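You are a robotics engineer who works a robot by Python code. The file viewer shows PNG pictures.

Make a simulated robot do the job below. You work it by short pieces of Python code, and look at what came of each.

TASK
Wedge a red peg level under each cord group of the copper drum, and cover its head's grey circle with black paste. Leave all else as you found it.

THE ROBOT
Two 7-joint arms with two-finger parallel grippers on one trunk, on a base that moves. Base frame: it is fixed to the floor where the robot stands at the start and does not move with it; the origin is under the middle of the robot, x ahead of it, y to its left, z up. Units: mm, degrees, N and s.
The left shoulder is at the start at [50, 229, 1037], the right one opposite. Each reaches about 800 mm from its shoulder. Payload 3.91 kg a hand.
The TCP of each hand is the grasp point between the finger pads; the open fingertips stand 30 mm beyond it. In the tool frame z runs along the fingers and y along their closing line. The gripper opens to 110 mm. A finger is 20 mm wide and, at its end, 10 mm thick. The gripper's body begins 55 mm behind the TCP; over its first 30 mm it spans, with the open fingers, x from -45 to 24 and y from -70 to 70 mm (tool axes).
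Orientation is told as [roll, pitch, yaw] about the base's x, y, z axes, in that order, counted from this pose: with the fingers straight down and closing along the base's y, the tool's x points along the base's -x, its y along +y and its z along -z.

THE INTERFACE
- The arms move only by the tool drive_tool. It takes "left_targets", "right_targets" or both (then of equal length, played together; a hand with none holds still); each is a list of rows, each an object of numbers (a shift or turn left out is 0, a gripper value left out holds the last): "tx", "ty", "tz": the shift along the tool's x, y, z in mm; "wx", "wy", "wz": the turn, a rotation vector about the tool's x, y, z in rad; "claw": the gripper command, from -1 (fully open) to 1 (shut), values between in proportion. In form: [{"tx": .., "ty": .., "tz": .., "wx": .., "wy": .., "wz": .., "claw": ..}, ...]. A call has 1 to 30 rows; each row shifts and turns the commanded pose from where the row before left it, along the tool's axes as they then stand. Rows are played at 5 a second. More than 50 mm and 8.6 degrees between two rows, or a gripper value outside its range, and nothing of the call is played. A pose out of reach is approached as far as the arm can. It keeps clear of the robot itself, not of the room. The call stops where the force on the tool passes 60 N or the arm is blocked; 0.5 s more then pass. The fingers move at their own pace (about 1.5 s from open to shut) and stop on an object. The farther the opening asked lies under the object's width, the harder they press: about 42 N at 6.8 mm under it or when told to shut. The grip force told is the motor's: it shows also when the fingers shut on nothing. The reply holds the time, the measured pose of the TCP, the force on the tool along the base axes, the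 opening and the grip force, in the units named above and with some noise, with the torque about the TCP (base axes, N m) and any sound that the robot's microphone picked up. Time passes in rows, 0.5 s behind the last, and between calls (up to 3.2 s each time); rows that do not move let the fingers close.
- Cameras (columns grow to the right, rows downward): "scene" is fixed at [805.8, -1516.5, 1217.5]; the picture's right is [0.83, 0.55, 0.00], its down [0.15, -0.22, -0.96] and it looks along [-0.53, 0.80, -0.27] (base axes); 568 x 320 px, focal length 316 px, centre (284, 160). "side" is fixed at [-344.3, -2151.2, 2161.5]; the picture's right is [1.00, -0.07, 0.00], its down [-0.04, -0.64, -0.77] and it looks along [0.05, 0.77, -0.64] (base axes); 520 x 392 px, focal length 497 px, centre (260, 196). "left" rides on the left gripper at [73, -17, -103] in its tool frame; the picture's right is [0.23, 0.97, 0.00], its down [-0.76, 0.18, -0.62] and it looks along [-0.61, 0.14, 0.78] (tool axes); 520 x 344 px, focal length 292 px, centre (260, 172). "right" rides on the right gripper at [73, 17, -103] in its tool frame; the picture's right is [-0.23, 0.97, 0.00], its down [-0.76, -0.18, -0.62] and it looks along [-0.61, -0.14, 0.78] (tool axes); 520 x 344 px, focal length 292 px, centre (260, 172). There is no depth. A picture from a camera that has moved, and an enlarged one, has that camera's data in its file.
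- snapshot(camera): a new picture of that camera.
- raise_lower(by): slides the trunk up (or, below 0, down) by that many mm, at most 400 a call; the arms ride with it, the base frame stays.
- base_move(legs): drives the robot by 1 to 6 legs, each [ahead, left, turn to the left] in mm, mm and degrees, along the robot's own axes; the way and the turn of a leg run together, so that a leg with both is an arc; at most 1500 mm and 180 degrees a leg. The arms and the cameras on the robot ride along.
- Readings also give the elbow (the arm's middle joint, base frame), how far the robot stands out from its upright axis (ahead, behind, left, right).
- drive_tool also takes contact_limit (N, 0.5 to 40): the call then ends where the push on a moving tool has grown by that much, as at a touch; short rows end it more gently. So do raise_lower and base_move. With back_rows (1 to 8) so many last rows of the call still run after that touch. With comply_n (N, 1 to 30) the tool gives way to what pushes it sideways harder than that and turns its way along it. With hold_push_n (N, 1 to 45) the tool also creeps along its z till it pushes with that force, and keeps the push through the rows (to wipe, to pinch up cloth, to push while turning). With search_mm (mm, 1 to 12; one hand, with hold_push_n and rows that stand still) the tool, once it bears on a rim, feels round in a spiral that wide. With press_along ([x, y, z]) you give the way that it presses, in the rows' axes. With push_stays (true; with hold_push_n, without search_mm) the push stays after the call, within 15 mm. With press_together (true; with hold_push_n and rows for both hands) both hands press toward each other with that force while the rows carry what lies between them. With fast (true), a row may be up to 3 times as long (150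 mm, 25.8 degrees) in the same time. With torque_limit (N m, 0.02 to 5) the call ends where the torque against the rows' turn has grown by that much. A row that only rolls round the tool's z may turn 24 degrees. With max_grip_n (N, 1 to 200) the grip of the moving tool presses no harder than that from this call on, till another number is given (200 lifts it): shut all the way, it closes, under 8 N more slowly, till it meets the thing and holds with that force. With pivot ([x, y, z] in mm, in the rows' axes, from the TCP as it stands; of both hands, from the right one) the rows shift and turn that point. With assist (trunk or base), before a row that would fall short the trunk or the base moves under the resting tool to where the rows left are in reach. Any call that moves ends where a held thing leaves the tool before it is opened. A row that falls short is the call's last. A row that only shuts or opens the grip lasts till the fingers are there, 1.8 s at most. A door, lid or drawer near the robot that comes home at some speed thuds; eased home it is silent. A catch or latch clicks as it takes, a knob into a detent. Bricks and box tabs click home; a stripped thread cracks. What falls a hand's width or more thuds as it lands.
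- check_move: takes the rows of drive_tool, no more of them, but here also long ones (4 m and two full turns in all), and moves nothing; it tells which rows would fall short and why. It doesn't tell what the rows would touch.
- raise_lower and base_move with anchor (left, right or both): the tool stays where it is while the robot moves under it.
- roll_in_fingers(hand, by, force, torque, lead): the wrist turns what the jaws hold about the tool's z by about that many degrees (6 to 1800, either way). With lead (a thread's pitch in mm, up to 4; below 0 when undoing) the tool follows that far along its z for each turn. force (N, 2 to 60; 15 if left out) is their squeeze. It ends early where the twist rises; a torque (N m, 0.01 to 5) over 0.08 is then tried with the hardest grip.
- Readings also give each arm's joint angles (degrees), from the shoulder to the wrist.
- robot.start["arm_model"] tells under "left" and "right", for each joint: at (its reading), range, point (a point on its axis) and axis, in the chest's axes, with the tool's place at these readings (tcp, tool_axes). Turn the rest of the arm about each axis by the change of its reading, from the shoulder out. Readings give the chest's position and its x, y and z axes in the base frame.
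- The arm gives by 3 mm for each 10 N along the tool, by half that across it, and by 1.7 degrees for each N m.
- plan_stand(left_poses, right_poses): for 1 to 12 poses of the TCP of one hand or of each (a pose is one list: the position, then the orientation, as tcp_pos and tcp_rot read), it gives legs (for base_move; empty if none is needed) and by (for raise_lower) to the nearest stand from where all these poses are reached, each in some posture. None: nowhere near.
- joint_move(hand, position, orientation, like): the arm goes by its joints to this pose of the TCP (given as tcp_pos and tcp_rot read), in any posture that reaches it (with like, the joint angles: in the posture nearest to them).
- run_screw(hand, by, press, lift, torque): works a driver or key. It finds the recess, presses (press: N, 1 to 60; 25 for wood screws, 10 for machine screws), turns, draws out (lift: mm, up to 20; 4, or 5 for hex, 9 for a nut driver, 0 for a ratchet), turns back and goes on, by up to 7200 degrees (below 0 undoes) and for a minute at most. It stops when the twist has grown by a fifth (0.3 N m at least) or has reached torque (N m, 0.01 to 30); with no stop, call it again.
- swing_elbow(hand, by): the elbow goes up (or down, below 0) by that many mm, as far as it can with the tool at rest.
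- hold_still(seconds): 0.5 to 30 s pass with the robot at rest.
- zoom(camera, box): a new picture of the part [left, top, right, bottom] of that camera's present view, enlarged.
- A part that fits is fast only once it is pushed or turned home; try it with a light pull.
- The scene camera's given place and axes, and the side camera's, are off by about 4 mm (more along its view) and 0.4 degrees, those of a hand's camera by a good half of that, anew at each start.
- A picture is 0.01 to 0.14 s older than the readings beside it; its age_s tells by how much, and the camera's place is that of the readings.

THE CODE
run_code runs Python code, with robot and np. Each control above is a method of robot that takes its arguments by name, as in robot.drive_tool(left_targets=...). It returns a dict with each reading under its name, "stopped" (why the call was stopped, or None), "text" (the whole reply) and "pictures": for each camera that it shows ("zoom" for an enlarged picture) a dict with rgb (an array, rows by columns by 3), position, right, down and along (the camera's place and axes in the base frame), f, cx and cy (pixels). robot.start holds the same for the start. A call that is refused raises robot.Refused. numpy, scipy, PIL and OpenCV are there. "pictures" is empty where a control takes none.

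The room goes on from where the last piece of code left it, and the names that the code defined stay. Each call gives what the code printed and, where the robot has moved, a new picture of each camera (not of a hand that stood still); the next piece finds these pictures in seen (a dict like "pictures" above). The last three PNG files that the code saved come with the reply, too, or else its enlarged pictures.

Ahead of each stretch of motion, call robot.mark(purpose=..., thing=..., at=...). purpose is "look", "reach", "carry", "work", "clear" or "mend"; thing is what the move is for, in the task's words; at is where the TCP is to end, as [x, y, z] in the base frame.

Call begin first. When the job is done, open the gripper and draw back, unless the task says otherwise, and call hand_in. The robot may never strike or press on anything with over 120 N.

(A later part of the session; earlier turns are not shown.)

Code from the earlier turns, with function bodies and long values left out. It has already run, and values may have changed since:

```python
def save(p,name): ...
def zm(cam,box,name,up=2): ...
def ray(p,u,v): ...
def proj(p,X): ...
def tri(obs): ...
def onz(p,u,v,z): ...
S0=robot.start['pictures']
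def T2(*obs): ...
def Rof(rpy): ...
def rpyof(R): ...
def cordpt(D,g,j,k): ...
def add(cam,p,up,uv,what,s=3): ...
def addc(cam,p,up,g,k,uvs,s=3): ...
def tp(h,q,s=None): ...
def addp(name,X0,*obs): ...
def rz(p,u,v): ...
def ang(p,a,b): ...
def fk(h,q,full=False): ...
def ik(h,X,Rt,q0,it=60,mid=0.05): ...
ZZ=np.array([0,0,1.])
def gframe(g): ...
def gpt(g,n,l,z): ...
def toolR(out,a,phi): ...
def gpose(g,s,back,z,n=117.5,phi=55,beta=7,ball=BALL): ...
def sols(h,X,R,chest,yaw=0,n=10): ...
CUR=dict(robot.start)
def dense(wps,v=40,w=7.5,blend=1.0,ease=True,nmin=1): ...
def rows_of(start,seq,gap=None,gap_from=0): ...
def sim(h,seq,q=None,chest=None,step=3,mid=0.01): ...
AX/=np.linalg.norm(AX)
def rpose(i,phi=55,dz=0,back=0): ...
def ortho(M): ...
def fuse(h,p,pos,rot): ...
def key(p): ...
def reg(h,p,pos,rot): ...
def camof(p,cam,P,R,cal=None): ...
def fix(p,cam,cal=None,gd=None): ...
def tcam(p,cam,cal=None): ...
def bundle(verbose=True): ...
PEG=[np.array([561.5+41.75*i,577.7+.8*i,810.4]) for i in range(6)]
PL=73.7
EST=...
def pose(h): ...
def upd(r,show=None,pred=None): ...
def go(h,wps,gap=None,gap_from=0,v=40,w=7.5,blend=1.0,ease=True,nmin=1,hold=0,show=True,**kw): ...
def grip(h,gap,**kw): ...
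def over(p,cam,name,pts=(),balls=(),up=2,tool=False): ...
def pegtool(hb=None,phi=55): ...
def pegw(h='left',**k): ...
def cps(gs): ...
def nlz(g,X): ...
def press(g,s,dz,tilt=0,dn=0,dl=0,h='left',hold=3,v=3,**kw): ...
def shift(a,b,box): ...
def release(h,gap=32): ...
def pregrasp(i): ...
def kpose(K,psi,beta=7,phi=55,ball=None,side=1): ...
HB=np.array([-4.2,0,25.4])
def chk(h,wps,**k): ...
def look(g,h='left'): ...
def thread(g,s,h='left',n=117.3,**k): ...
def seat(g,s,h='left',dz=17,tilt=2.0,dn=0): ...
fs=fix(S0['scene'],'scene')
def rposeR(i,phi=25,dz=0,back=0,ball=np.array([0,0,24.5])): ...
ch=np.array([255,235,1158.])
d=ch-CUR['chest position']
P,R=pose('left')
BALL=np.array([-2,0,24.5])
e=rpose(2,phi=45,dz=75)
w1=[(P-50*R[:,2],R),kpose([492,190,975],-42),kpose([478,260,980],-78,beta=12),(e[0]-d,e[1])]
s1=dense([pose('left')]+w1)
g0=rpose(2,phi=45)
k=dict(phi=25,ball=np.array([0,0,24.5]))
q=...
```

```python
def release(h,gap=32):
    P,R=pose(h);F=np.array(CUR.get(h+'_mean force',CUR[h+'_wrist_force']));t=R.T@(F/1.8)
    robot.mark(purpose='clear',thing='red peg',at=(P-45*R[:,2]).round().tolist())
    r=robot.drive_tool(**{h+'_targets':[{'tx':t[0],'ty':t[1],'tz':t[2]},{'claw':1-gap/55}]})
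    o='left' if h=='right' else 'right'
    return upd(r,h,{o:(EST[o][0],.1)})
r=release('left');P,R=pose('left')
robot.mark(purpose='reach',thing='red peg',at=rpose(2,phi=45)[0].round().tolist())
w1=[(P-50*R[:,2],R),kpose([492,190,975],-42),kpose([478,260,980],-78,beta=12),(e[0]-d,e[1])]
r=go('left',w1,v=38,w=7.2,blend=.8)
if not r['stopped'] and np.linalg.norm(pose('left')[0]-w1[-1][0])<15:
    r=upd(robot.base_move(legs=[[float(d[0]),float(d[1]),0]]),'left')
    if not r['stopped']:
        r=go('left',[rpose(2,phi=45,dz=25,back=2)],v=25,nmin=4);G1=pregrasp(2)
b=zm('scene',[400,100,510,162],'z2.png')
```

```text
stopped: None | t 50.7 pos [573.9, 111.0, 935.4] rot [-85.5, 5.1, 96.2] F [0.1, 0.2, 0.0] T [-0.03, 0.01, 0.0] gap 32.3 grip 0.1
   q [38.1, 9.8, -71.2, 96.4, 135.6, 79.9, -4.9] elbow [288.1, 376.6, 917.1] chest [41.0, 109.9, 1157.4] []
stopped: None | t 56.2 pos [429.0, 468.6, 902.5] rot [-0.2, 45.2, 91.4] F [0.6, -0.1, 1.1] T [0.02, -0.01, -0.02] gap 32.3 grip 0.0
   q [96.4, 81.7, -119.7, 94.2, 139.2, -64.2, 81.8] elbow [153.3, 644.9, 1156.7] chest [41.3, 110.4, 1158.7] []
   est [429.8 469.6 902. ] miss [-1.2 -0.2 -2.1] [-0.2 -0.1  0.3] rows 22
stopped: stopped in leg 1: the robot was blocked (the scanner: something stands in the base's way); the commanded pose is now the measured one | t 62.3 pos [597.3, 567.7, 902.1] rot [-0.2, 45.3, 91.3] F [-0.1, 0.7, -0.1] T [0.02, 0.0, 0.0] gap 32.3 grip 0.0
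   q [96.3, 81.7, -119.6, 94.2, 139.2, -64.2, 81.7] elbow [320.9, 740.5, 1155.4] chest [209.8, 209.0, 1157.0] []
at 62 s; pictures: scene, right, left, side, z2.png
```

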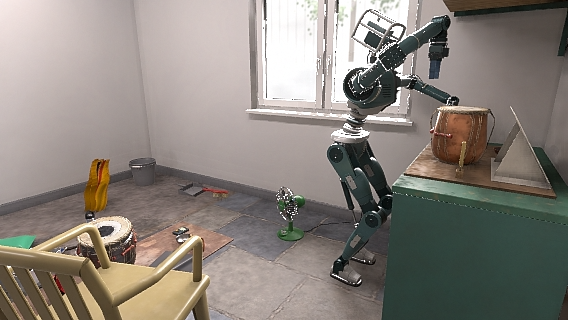

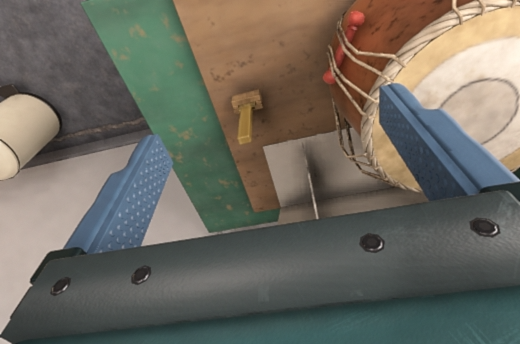

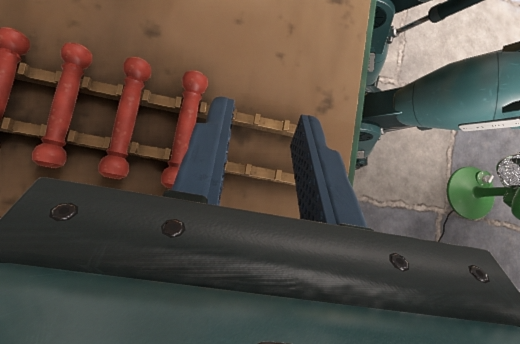

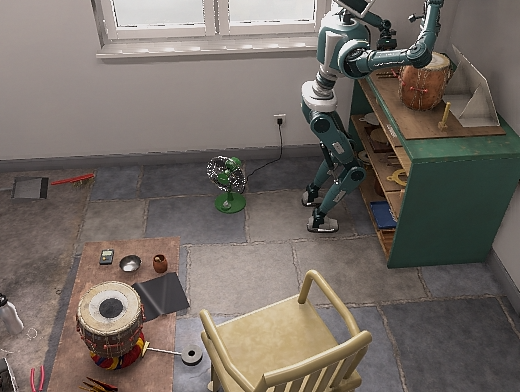

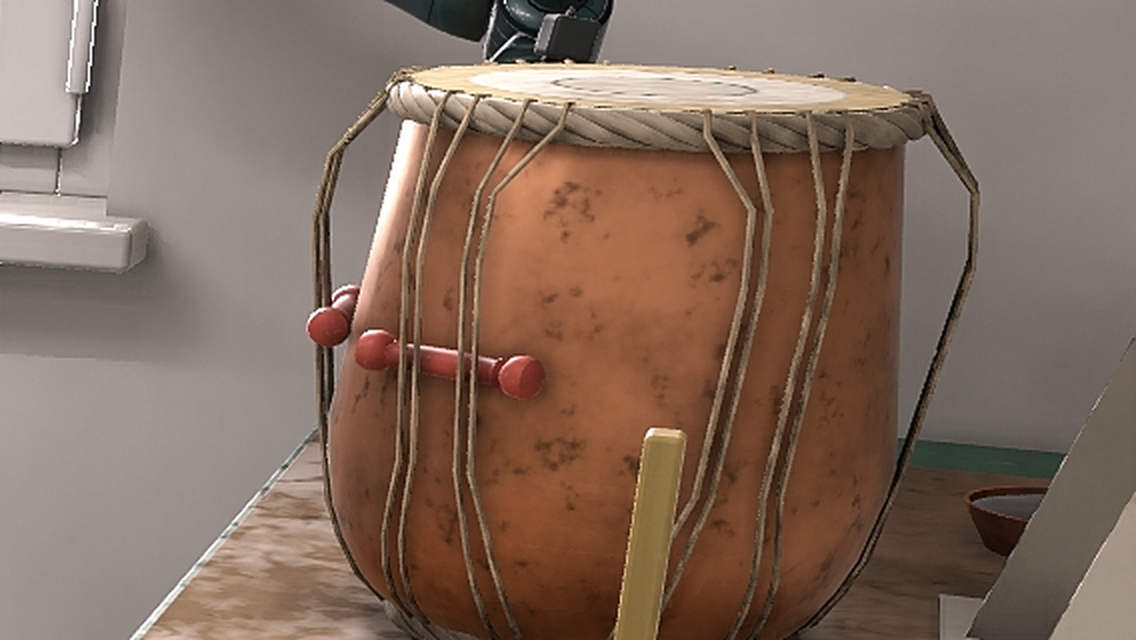

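```python
k=dict(phi=45,ball=BALL)
w=[rpose(2,phi=45,dz=25),rpose(2,phi=45),rpose(2,phi=45,dz=55),gpose(120,1,130,985,n=155,beta=20,**k),gpose(120,1,112,997,**k),gpose(120,1,37,997,**k),gpose(120,1,37,917,**k)]
sim('left',dense([pose('left')]+w),step=4)
if chk('left',w):
    r=go('left',[rpose(2,phi=45,dz=25,back=2)],v=25,nmin=4);G1=pregrasp(2)
J1=zm('right',[190,50,330,170],'z2.png')
```

```text
0 [611. 576. 887.] [  89.   79. -113.   89.  140.  -65.   79.] err 0.0 marg 24 elbow [ 337.  739. 1147.] wrist [ 608.  711. 1021.]
4 [651. 583. 887.] [ 70.  73. -90.  77. 139. -72.  73.] err 0.0 marg 25 elbow [ 364.  728. 1118.] wrist [ 646.  724. 1015.]
8 [676. 530. 926.] [ 58.  66. -69.  76. 141. -77.  53.] err 0.0 marg 23 elbow [ 383.  715. 1088.] wrist [ 676.  693. 1023.]
12 [702. 474. 961.] [ 53.  53. -52.  68. 138. -88.  33.] err 0.0 marg 26 elbow [ 425.  676. 1046.] wrist [ 724.  651. 1027.]
16 [723. 412. 993.] [ 53.  38. -40.  60. 133. -97.  15.] err 0.0 marg 18 elbow [ 470.  618. 1015.] wrist [ 769.  593. 1028.]
20 [667. 350. 959.] [ 35.  35. -31.  78. 129. -88.  12.] err 0.0 marg 27 elbow [423. 608. 955.] wrist [713. 533. 975.]
22 [664. 348. 919.] [ 32.  32. -30.  74. 126. -89.   7.] err 0.0 marg 26 elbow [417. 596. 940.] wrist [710. 531. 936.]
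check: every row is in reach
stopped: None | t 63.6 pos [644.3, 596.4, 855.5] rot [-0.1, 45.4, 91.3] F [0.4, 0.2, 0.0] T [0.0, -0.01, 0.01] gap 32.3 grip 0.2
   q [86.1, 69.3, -118.4, 73.6, 149.3, -66.4, 68.8] elbow [380.9, 719.5, 1140.7] chest [209.9, 209.0, 1157.0] []
   est [644.9 596.9 854.7] miss [-0.2 -0.3  0.5] [-0.3 -0.1  0.2] rows 5
at 64 s; pictures: scene, left, side, z1.png, z2.png
```

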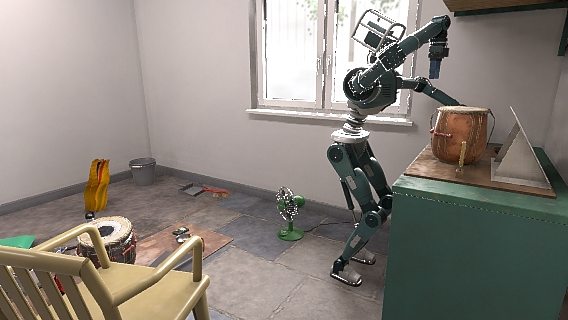

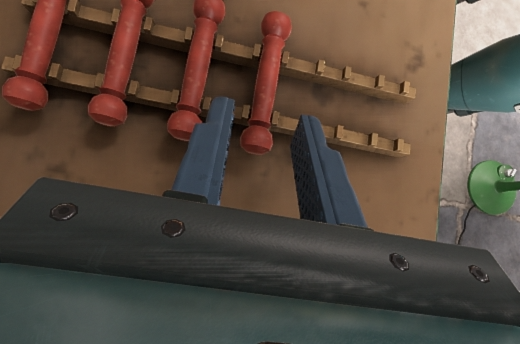

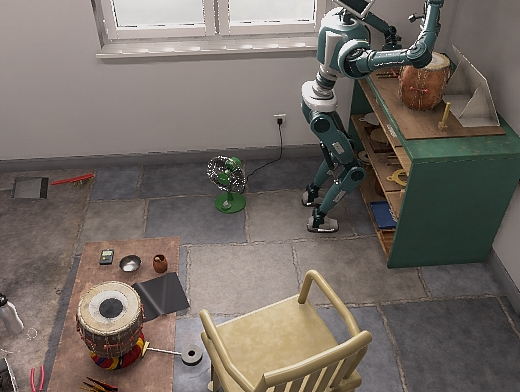

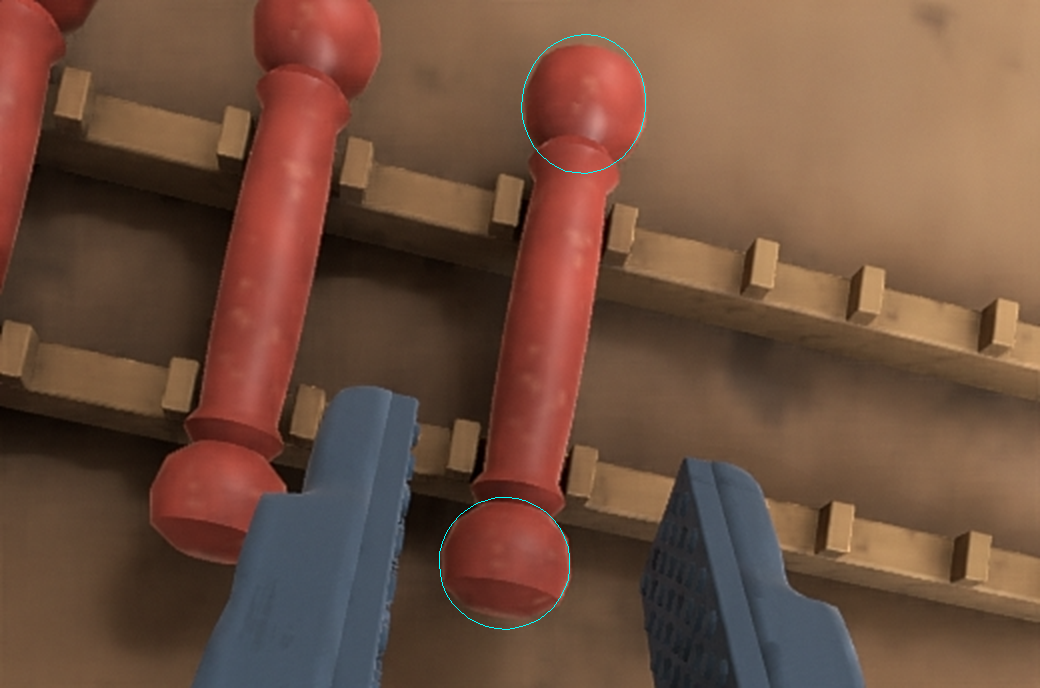

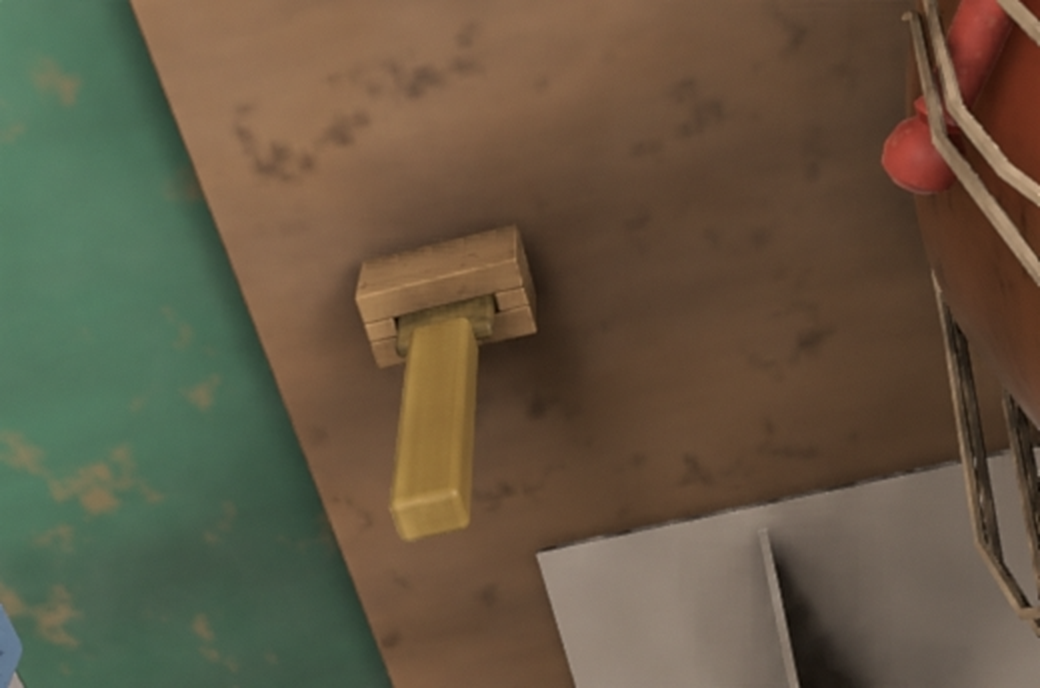

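```python
PHI=45
def pegtool(hb=None,phi=None):
    hb=HB if hb is None else hb;phi=PHI if phi is None else phi
    return [hb,hb+PL*np.array([np.cos(np.radians(phi)),0,np.sin(np.radians(phi))])]
r=go('left',[rpose(2,phi=45)],v=14,nmin=4)
P,R=pose('left');hb=R.T@(PEG[2]-P);print('knob in tool',hb,R.T@AX)
assert abs(hb[1])<2.5 and 20<hb[2]<26.8 and -6<hb[0]<2
r=grip('left',0);P,R=pose('left');HB=(R.T@(PEG[2]-P))*[1,0,1];print(HB)
G4=zm('left',[130,0,390,172],'z2.png',2);over(G4,'left','z2.png',balls=pegtool(),tool=True)
assert 16<r['left_finger_gap']<19
k=dict(phi=45,ball=HB)
robot.mark(purpose='carry',thing='red peg',at=gpose(120,1,37,997,**k)[0].round().tolist())
r=go('left',[(P+[0,0,55],R),gpose(120,1,130,985,n=155,beta=20,**k),gpose(120,1,115,997,n=117.3,**k)],v=36,w=7.2)
a=zm('left',[100,0,420,212],'z1.png',2);over(a,'left','z1.png',pts=cps([60,120]),balls=pegw());print([nlz(120,x) for x in pegw()])
c=zm('side',[380,30,466,95],'z3.png');over(c,'side','z3.png',pts=cps([120]),balls=pegw())
```

```text
stopped: None | t 64.6 pos [645.6, 595.8, 828.8] rot [0.3, 45.0, 91.5] F [0.0, 0.2, -0.7] T [0.0, 0.01, 0.0] gap 32.3 grip 0.0
   q [77.8, 67.8, -111.7, 70.8, 147.8, -65.6, 67.6] elbow [389.6, 713.8, 1125.6] chest [208.3, 208.4, 1159.1] []
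   est [645.4 595.6 829. ] miss [ 0.3  0.4 -0.1] [0.1 0.2 0.1] rows 4
knob in tool [-1.58  0.22 24.73] [0.71 0.   0.71]
stopped: None | t 65.4 pos [645.3, 595.5, 828.9] rot [0.3, 44.9, 90.9] F [1.2, 0.8, -0.6] T [-0.01, -0.01, -0.01] gap 17.3 grip 41.6
   q [77.8, 67.6, -111.7, 70.6, 147.6, -66.0, 67.3] elbow [389.0, 715.9, 1122.7] chest [208.3, 208.4, 1159.1] []
[-1.54  0.   24.75]
stopped: None | t 69.5 pos [731.9, 389.6, 998.8] rot [-84.9, 4.8, -13.4] F [-0.3, -0.5, -0.3] T [-0.01, 0.02, -0.01] gap 17.3 grip 41.8
   q [57.7, 38.1, -53.8, 57.6, 146.2, -91.8, 3.1] elbow [479.1, 617.6, 1032.6] chest [208.3, 208.5, 1158.6] []
   est [731.9 389.2 998.2] miss [ 0.7  1.3 -1.1] [ 0.1 -0.2  0.3] rows 18
[array([ 118. , -116.4,  995.8]), array([117.6, -42.7, 995.5])]
at 69 s; pictures: scene, left, side, z2.png, z1.png, z3.png
```

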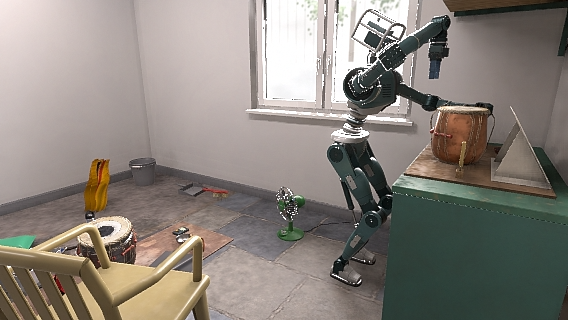

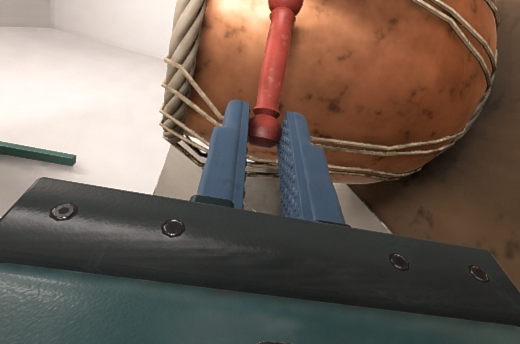

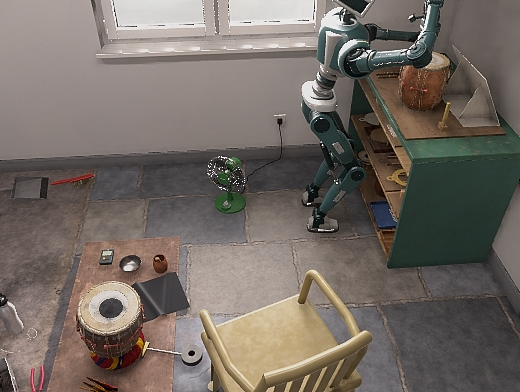

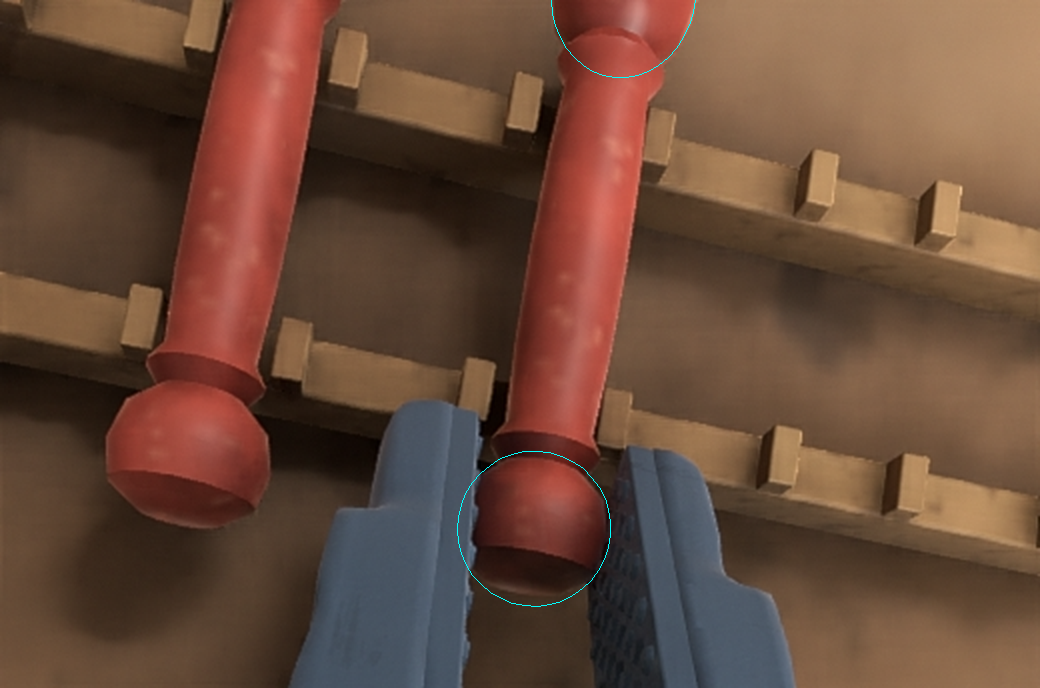

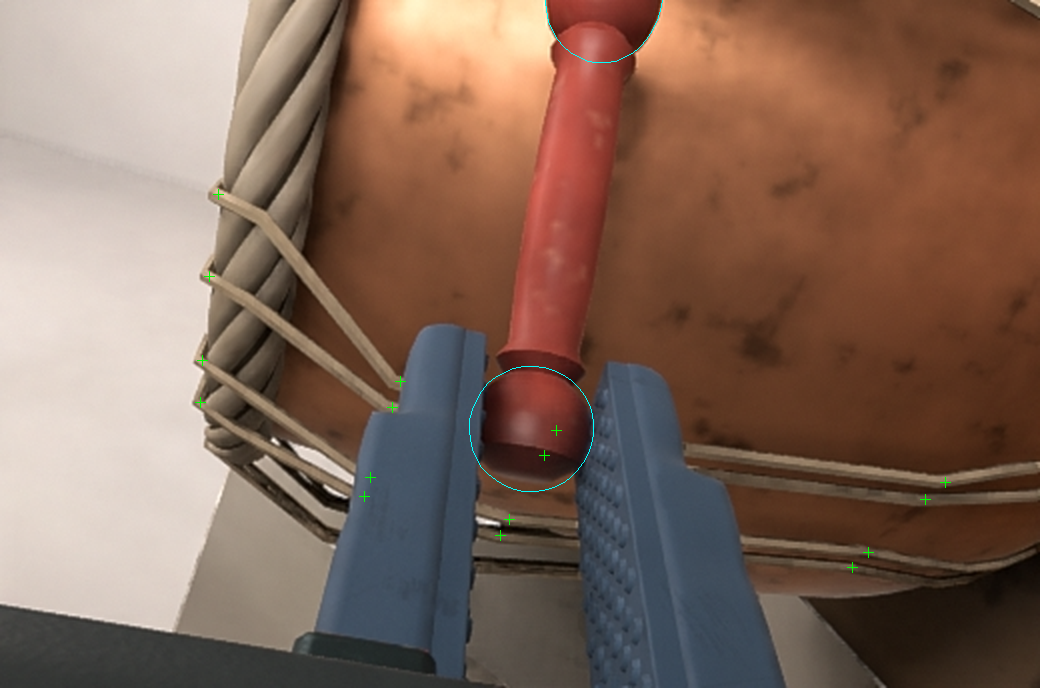

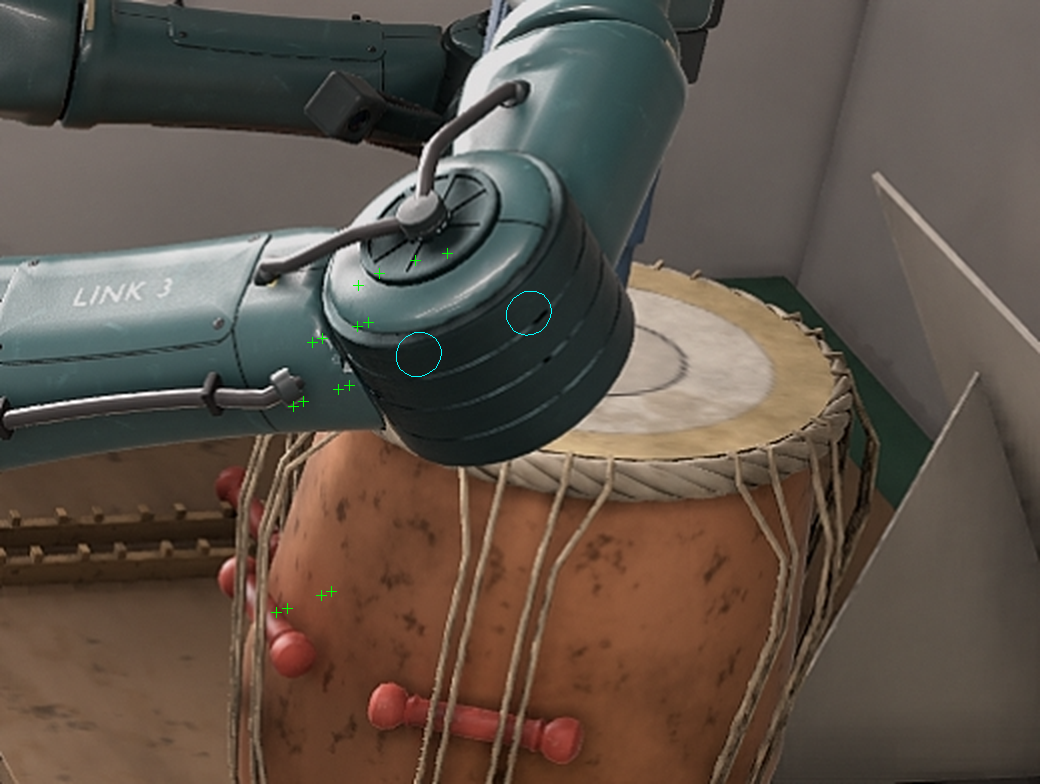

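```python
def look1(g,h='left',box=[100,0,420,212]):
    a=zm(h,box,'z1.png',2);over(a,h,'z1.png',pts=cps([g]),balls=pegw(h));print([nlz(g,x) for x in pegw(h)]);return a
r=thread(120,1,n=117,phi=45);K1=look1(120)
```

```text
stopped: stopped in row 26 (left hand): the force on the tool changed by as much as was asked; the commanded pose now lies on the row's line, as far along as the tool got | t 76.0 pos [663.2, 347.1, 938.4] rot [-85.0, 5.1, -14.0] F [-2.9, 3.0, -0.6] T [0.06, 0.0, 0.04] gap 17.3 grip 42.0
   q [43.4, 42.5, -52.1, 76.3, 143.8, -80.0, 0.4] elbow [431.7, 636.3, 991.4] chest [208.1, 208.7, 1158.6] []
   est [663.9 347.3 937.4] miss [-0.4 -0.2 13.1] [ 0.   0.1 -0.2] rows 26
[array([117.5, -36.3, 935.1]), array([117.8,  37.4, 935.1])]
at 76 s; pictures: scene, left, side, z1.png
```

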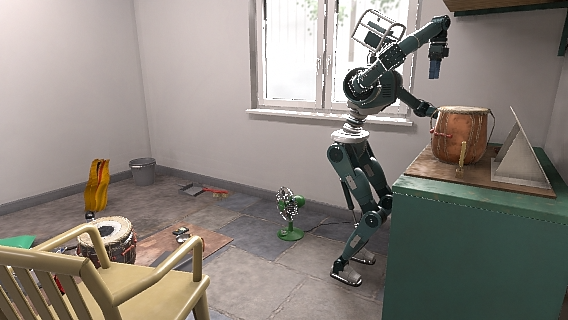

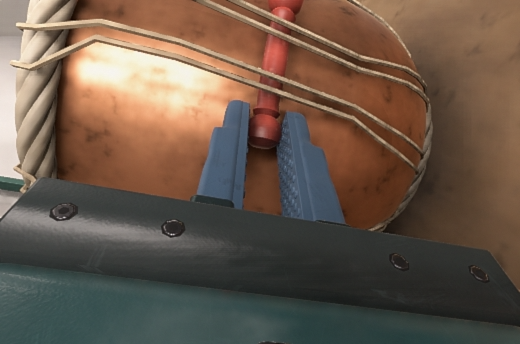

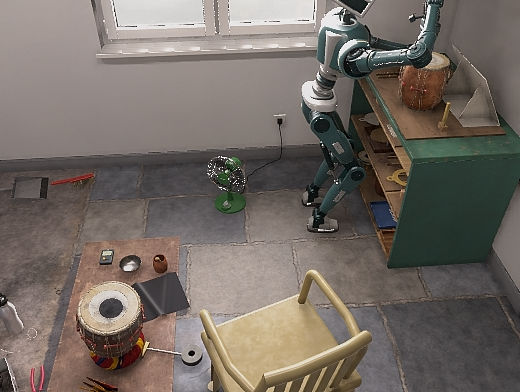

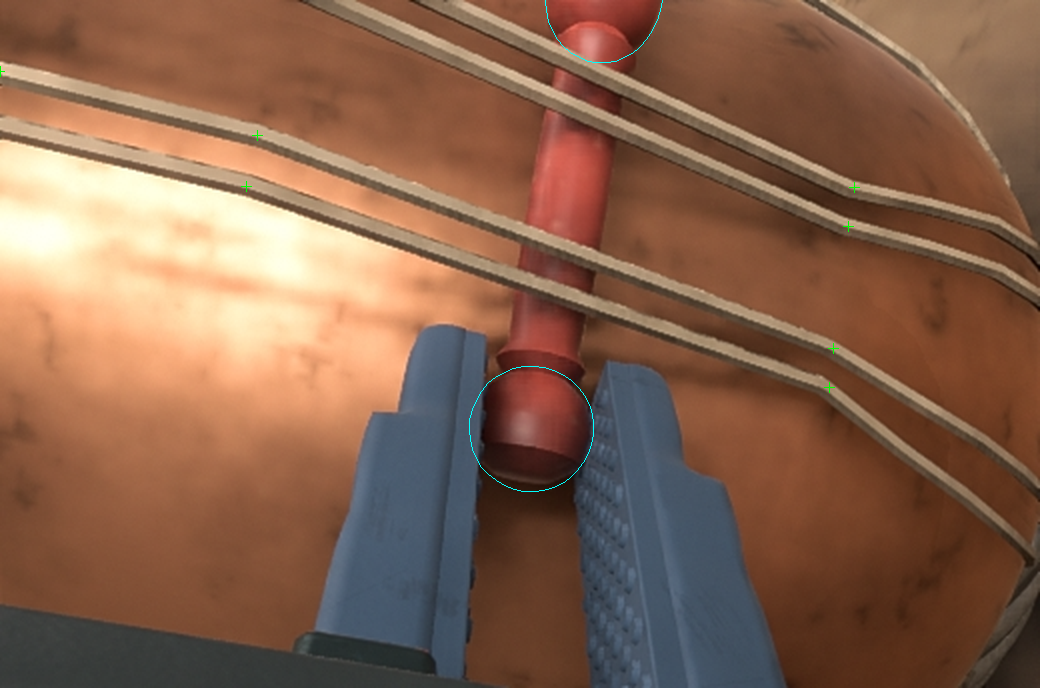

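```python
def seat(g,s,h='left',dz=18,tilt=2.0):
    rr,tt=gframe(g);F=np.array(CUR[h+'_wrist_force'])
    r=press(g,s,-dz,tilt,dn=float(np.clip(F@rr/1.5,-3,3)),h=h,v=4,hold=2)
    F=np.array(r[h+'_mean force'])
    r=press(g,s,F[2]/1.3+2.3,-tilt*.6,dn=float(np.clip(F@rr/2,-2,2)),dl=float(np.clip(F@tt/2,-2,2)),h=h,v=6,hold=2);return r
r=seat(120,1);K2=look1(120)
```

```text
stopped: None | t 77.4 pos [663.2, 348.8, 933.3] rot [-86.0, 4.0, -13.8] F [0.2, -0.8, 22.7] T [-0.84, 0.65, -0.01] gap 17.6 grip 41.6
   q [42.5, 41.8, -51.5, 75.0, 144.1, -80.6, -1.6] elbow [432.1, 632.6, 989.5] chest [207.4, 208.9, 1158.1] []
   est [664.  348.8 932.9] miss [ 1.7 -0.8 11.7] [-2.2  0.9  0.2] rows 7
['left_mean force: [0.39, 0.63, 22.66]'] [array([118.5, -37.3, 931.1]), array([118.4,  36.4, 931. ])]
stopped: None | t 78.7 pos [662.6, 348.4, 936.7] rot [-83.7, 4.3, -13.4] F [2.6, -2.9, -4.9] T [0.29, -0.24, 0.16] gap 17.3 grip 42.2
   q [43.1, 43.1, -51.5, 77.5, 142.5, -79.2, 0.7] elbow [429.1, 637.7, 996.1] chest [208.9, 209.9, 1158.0] []
   est [662.9 347.7 937.3] miss [ -1.4  -1.3 -14.2] [ 2.9 -1.2  0.2] rows 6
['left_mean force: [2.11, -1.98, -5.74]'] [array([118.2, -35.9, 934.5]), array([117.9,  37.8, 932.7])]
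[array([118.2, -35.9, 934.5]), array([117.9,  37.8, 932.7])]
at 79 s; pictures: scene, side, z1.png
```

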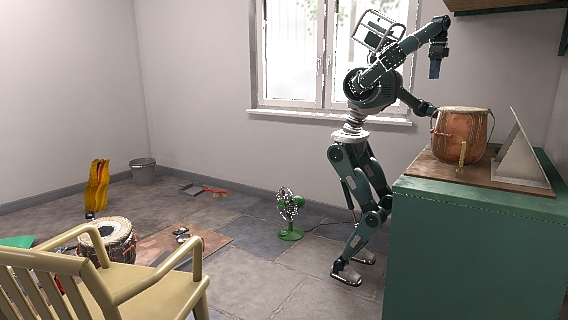

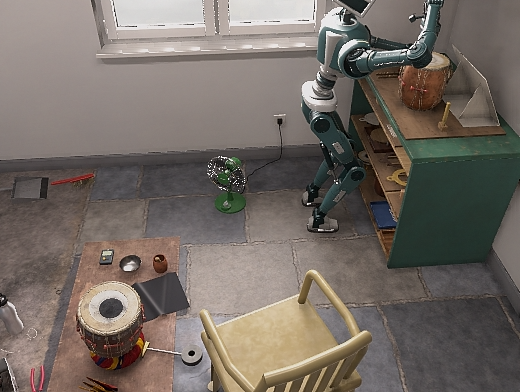

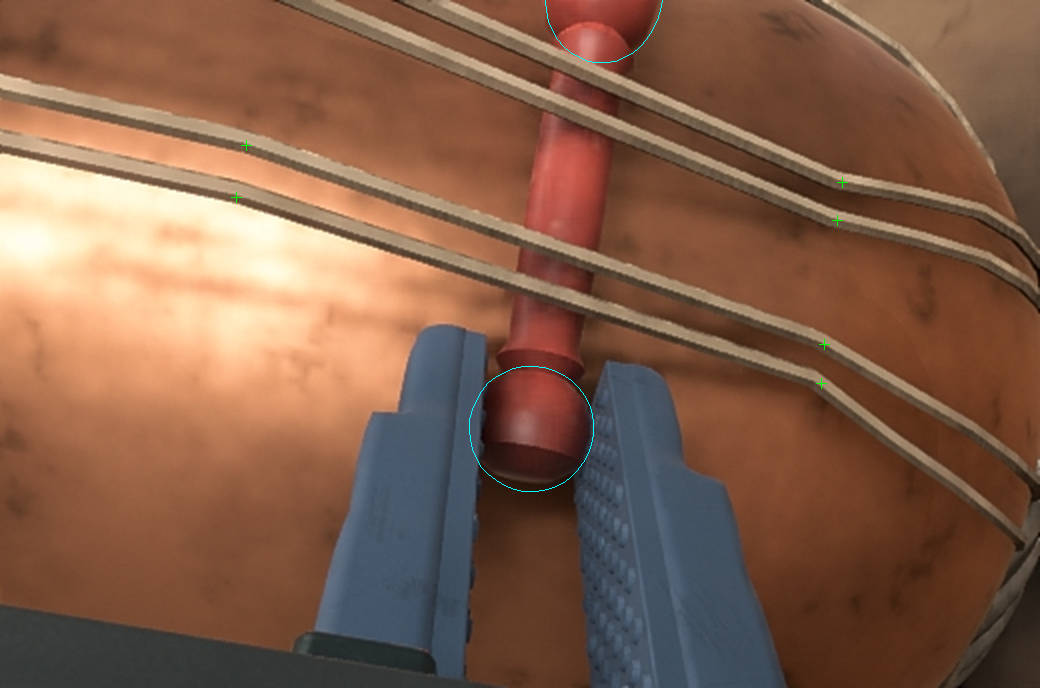

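```python
def seat(g,s,h='left',dz=18,tilt=2.0):
    rr,tt=gframe(g);F=np.array(CUR[h+'_wrist_force'])
    r=press(g,s,-dz,tilt,dn=float(np.clip(F@rr/2.2,-3,3)),h=h,v=4,hold=2)
    F=np.array(r[h+'_mean force'])
    r=press(g,s,dz-1.5,-tilt*.8,dn=float(np.clip(F@rr/2,-2,2)),dl=float(np.clip(F@tt/2,-2,2)),h=h,v=6,hold=2);return r
r=release('left');K3=zm('left',[100,0,420,212],'z1.png',2)
_toolR=toolR
def toolR(out,a,phi):
    return _toolR(out,a,phi) if phi<=90 else _toolR(out,a,180-phi)@np.diag([-1.,-1,1])
BALL=np.array([0,0,24.5]);P,R=pose('left')
for nm,rp in(('right knob',rposeR),('left knob',rpose)):
    k=dict(phi=160,ball=BALL)
    wa=[(P-45*R[:,2],R),rp(3,phi=160,dz=75),rp(3,phi=160)]
    wb=[rp(3,phi=160,dz=55),gpose(60,-1,120,985,n=175,beta=20,**k),gpose(60,-1,115,997,**k),gpose(60,-1,37,997,**k),gpose(60,-1,37,917,**k)]
    print(nm);sim('left',dense([pose('left')]+wa+wb),step=4);chk('left',wa+wb)
```

```text
stopped: None | t 79.4 pos [664.9, 347.0, 936.5] rot [-84.5, 4.5, -13.7] F [0.3, 0.2, 0.6] T [0.02, 0.0, 0.01] gap 32.3 grip 0.0
   q [43.0, 42.5, -51.4, 76.8, 142.9, -79.6, 0.4] elbow [429.6, 637.6, 993.5] chest [208.6, 210.1, 1158.2] []
right knob
0 [669. 364. 938.] [ 42.  42. -48.  75. 141. -82.   2.] err 0.0 marg 23 elbow [427. 638. 990.] wrist [712. 548. 959.]
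4 [678. 410. 935.] [ 36.  52. -40.  87. 127. -71.  24.] err 0.0 marg 37 elbow [ 388.  677. 1006.] wrist [ 675.  587. 1004.]
8 [681. 433. 928.] [ 39.  61. -43. 102. 104. -60.  61.] err 0.0 marg 42 elbow [ 371.  704. 1042.] wrist [ 639.  568. 1055.]
12 [684. 457. 921.] [ 49.  61. -52. 109.  78. -71.  99.] err 0.0 marg 35 elbow [ 392.  702. 1060.] wrist [ 631.  523. 1091.]
16 [687. 480. 914.] [ 60.  52. -61. 105.  64. -94. 123.] err 0.0 marg 21 elbow [ 438.  674. 1064.] wrist [ 654.  468. 1101.]
20 [689. 497. 876.] [  64.   44.  -72.   95.   58. -105.  136.] err 0.0 marg 10 elbow [ 472.  642. 1059.] wrist [ 689.  434. 1055.]
24 [687. 493. 897.] [ 65.  49. -71. 101.  61. -99. 130.] err 0.0 marg 16 elbow [ 456.  663. 1072.] wrist [ 668.  449. 1081.]
28 [684. 479. 921.] [ 61.  61. -64. 111.  70. -77. 108.] err 0.0 marg 33 elbow [ 405.  703. 1085.] wrist [ 629.  502. 1102.]
32 [680. 466. 944.] [ 53.  69. -57. 109.  92. -59.  73.] err 0.0 marg 35 elbow [ 367.  722. 1090.] wrist [ 620.  559. 1099.]
36 [676. 452. 968.] [ 44.  66. -46.  99. 119. -62.  31.] err 0.0 marg 45 elbow [ 365.  716. 1068.] wrist [ 643.  602. 1080.]
40 [669. 432. 991.] [ 40.  53. -35.  86. 131. -82.   7.] err 0.0 marg 33 elbow [ 395.  681. 1020.] wrist [ 685.  611. 1053.]
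44 [702. 357. 985.] [ 41.  35. -32.  75. 129. -84.   7.] err 0.0 marg 31 elbow [440. 610. 973.] wrist [ 731.  543. 1007.]
47 [717. 349. 920.] [ 39.  28. -30.  63. 123. -89.  -2.] err 0.0 marg 26 elbow [448. 576. 954.] wrist [746. 535. 942.]
check: every row is in reach
left knob
0 [669. 365. 938.] [ 43.  42. -48.  74. 141. -84.   0.] err 0.0 marg 23 elbow [431. 635. 990.] wrist [716. 548. 958.]
4 [679. 439. 933.] [  48.   42.  -43.   64.  125. -102.  -16.] err 0.0 marg 13 elbow [ 447.  636. 1010.] wrist [ 746.  603. 1000.]
8 [682. 495. 924.] [  54.   47.  -47.   66.  111. -105.  -40.] err 0.0 marg 10 elbow [ 447.  655. 1039.] wrist [ 746.  625. 1047.]
12 [685. 552. 914.] [ 56.  56. -52.  75. 100. -97. -62.] err 0.0 marg 18 elbow [ 420.  687. 1065.] wrist [ 717.  641. 1079.]
16 [687. 588. 867.] [ 51.  62. -54.  80.  92. -83. -77.] err 0.0 marg 32 elbow [ 391.  704. 1065.] wrist [ 686.  653. 1046.]
20 [684. 563. 906.] [ 56.  59. -54.  78. 100. -92. -64.] err 0.0 marg 23 elbow [ 407.  697. 1070.] wrist [ 704.  649. 1074.]
24 [679. 514. 940.] [ 57.  55. -53.  74. 115. -97. -40.] err 0.0 marg 18 elbow [ 424.  685. 1064.] wrist [ 721.  642. 1074.]
28 [674. 465. 974.] [ 51.  54. -47.  77. 129. -91. -14.] err 0.0 marg 24 elbow [ 417.  682. 1048.] wrist [ 712.  629. 1062.]
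32 [667. 391. 998.] [ 40.  48. -37.  85. 137. -80.   5.] err 0.0 marg 27 elbow [ 408.  662. 1002.] wrist [ 695.  576. 1029.]
36 [716. 349. 933.] [ 41.  31. -34.  65. 127. -86.  -1.] err 0.0 marg 29 elbow [449. 588. 963.] wrist [745. 535. 955.]
37 [717. 349. 920.] [ 40.  29. -33.  63. 125. -87.  -2.] err 0.0 marg 28 elbow [449. 581. 958.] wrist [746. 535. 942.]
check: every row is in reach
at 79 s; pictures: scene, left, side, z1.png
```

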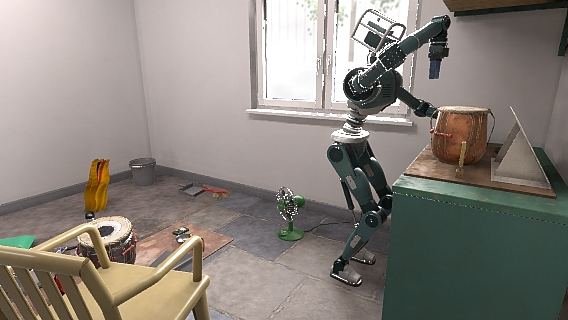

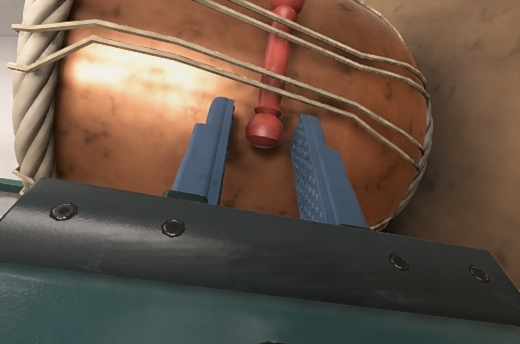

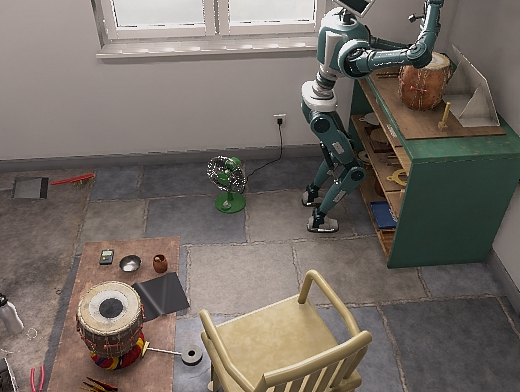

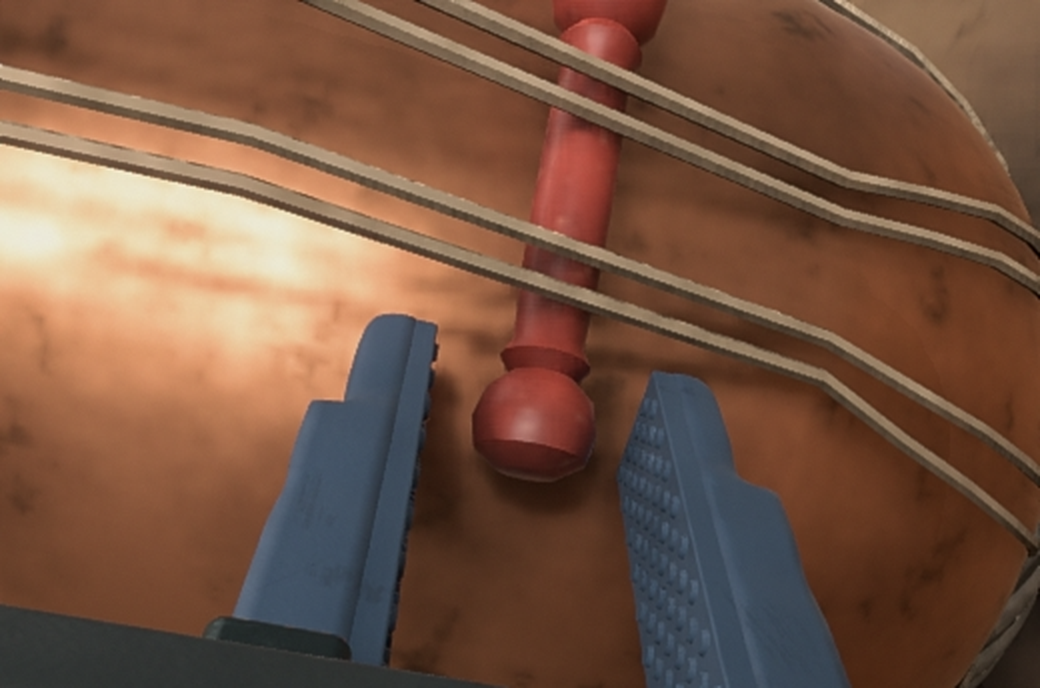

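```python
P,R=pose('left');PHI=160
robot.mark(purpose='reach',thing='red peg',at=rpose(3,phi=160)[0].round().tolist())
r=go('left',[(P-45*R[:,2],R),rpose(3,phi=160,dz=75),rpose(3,phi=160,dz=25)],v=38,w=7.2,blend=.8)
def pregrasp(i,box=[130,0,390,172]):
    c=zm('left',box,'z1.png',2);over(c,'left','z1.png',balls=[PEG[i],PEG[i]+PL*AX]);return c
G1=pregrasp(3,[130,50,390,222])
```

```text
stopped: None | t 83.6 pos [687.7, 590.6, 858.8] rot [0.0, -20.1, -88.8] F [-0.2, -0.5, -0.5] T [-0.01, -0.02, -0.02] gap 32.3 grip 0.0
   q [50.8, 61.6, -55.4, 79.5, 92.7, -81.3, -78.1] elbow [390.2, 703.0, 1066.2] chest [208.4, 210.1, 1158.5] []
   est [687.9 589.5 860. ] miss [0.8 1.1 1.5] [-0.2 -0.  -0.1] rows 19
at 84 s; pictures: scene, left, side, z1.png
```

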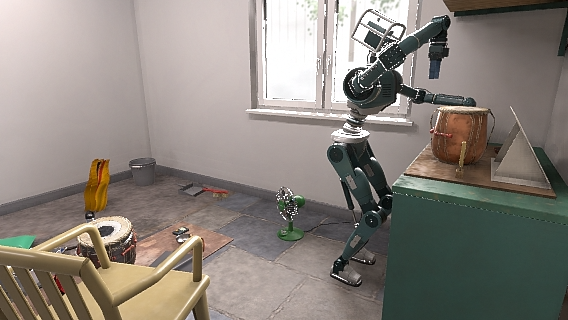

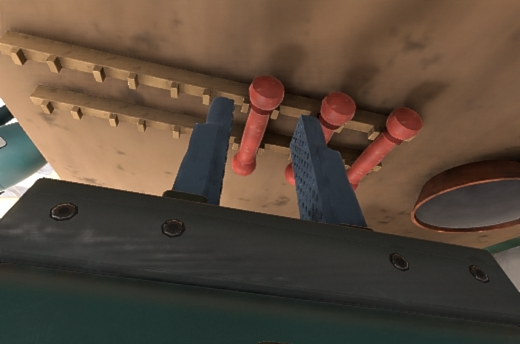

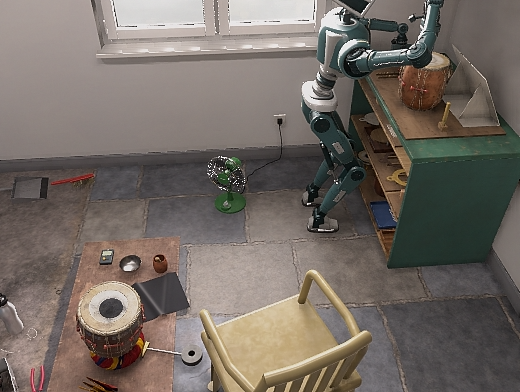

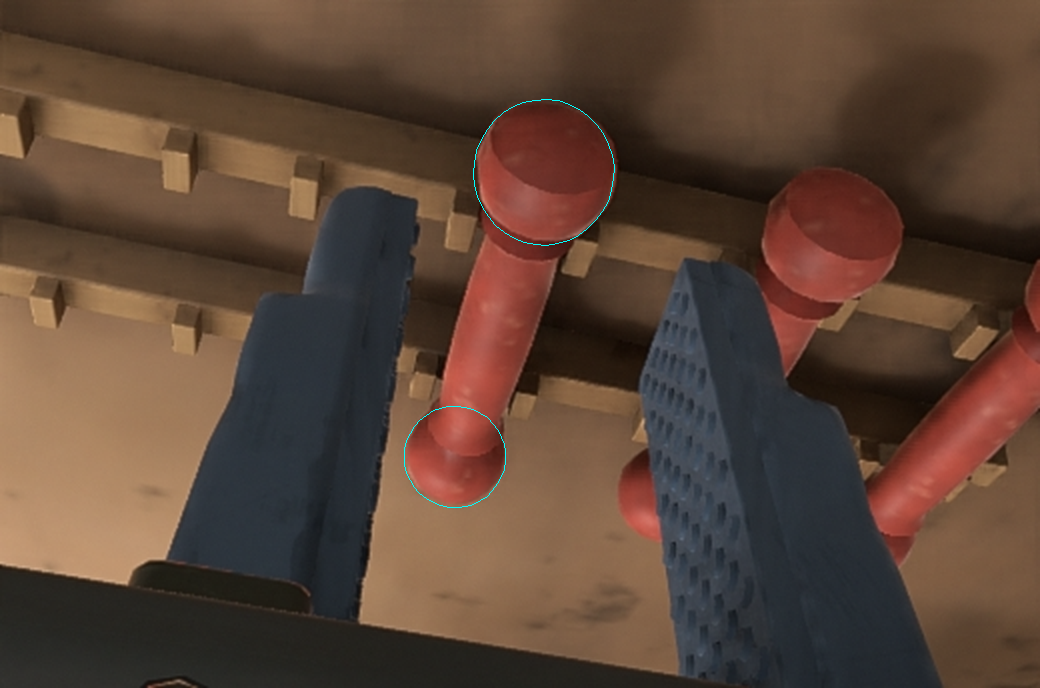

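```python
BW1=zm('left',[380,140,520,245],'z3.png',2)
r=go('left',[rpose(3,phi=160)],v=14,nmin=4)
P,R=pose('left');hb=R.T@(PEG[3]-P);print('knob in tool',hb,R.T@AX)
assert abs(hb[1])<2.5 and 20<hb[2]<26.8 and -4<hb[0]<4
r=grip('left',0);P,R=pose('left');HB=(R.T@(PEG[3]-P))*[1,0,1];print(HB)
assert 16<r['left_finger_gap']<19
k=dict(phi=160,ball=HB)
robot.mark(purpose='carry',thing='red peg',at=gpose(60,-1,37,997,**k)[0].round().tolist())
r=go('left',[(P+[0,0,55],R),gpose(60,-1,120,985,n=170,beta=20,**k),gpose(60,-1,115,997,n=117.5,**k)],v=36,w=7.2)
a=zm('left',[100,20,420,232],'z1.png',2);over(a,'left','z1.png',pts=cps([60,120]),balls=pegw());print([nlz(60,x) for x in pegw()])
```

```text
stopped: None | t 84.7 pos [686.1, 587.8, 832.1] rot [0.0, -20.1, -88.7] F [1.3, -1.0, 0.5] T [0.0, -0.02, 0.0] gap 32.3 grip 0.1
   q [48.4, 60.2, -55.9, 77.5, 91.8, -78.4, -79.7] elbow [392.2, 698.6, 1055.3] chest [208.5, 210.1, 1158.5] []
   est [687.  588.6 832.5] miss [-0.1  0.1 -1. ] [-0.2  0.   0. ] rows 4
knob in tool [-0.37  0.1  23.63] [-0.94 -0.    0.34]
stopped: None | t 85.5 pos [687.1, 587.7, 833.4] rot [0.0, -20.1, -88.7] F [-0.2, -0.6, 0.4] T [0.03, 0.01, 0.03] gap 17.5 grip 41.7
   q [48.4, 60.3, -55.9, 77.6, 91.8, -78.5, -79.6] elbow [392.0, 698.7, 1057.4] chest [208.5, 210.1, 1158.5] []
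[ 0.15  0.   23.88]
stopped: None | t 89.6 pos [647.1, 384.6, 999.4] rot [-83.3, -2.2, -9.0] F [-1.0, 0.4, -0.4] T [0.01, 0.01, 0.0] gap 17.5 grip 41.6
   q [42.3, 54.7, -47.3, 90.1, 147.5, -73.8, 0.5] elbow [396.1, 684.0, 1025.6] chest [208.4, 210.2, 1157.6] []
   est [647.6 385.  999.3] miss [-1.1 -0.5 -0.5] [0.1 0.2 0.1] rows 18
[array([116.5, 115.6, 996.5]), array([116.7,  41.9, 996.2])]
at 90 s; pictures: scene, left, side, z3.png, z1.png
```

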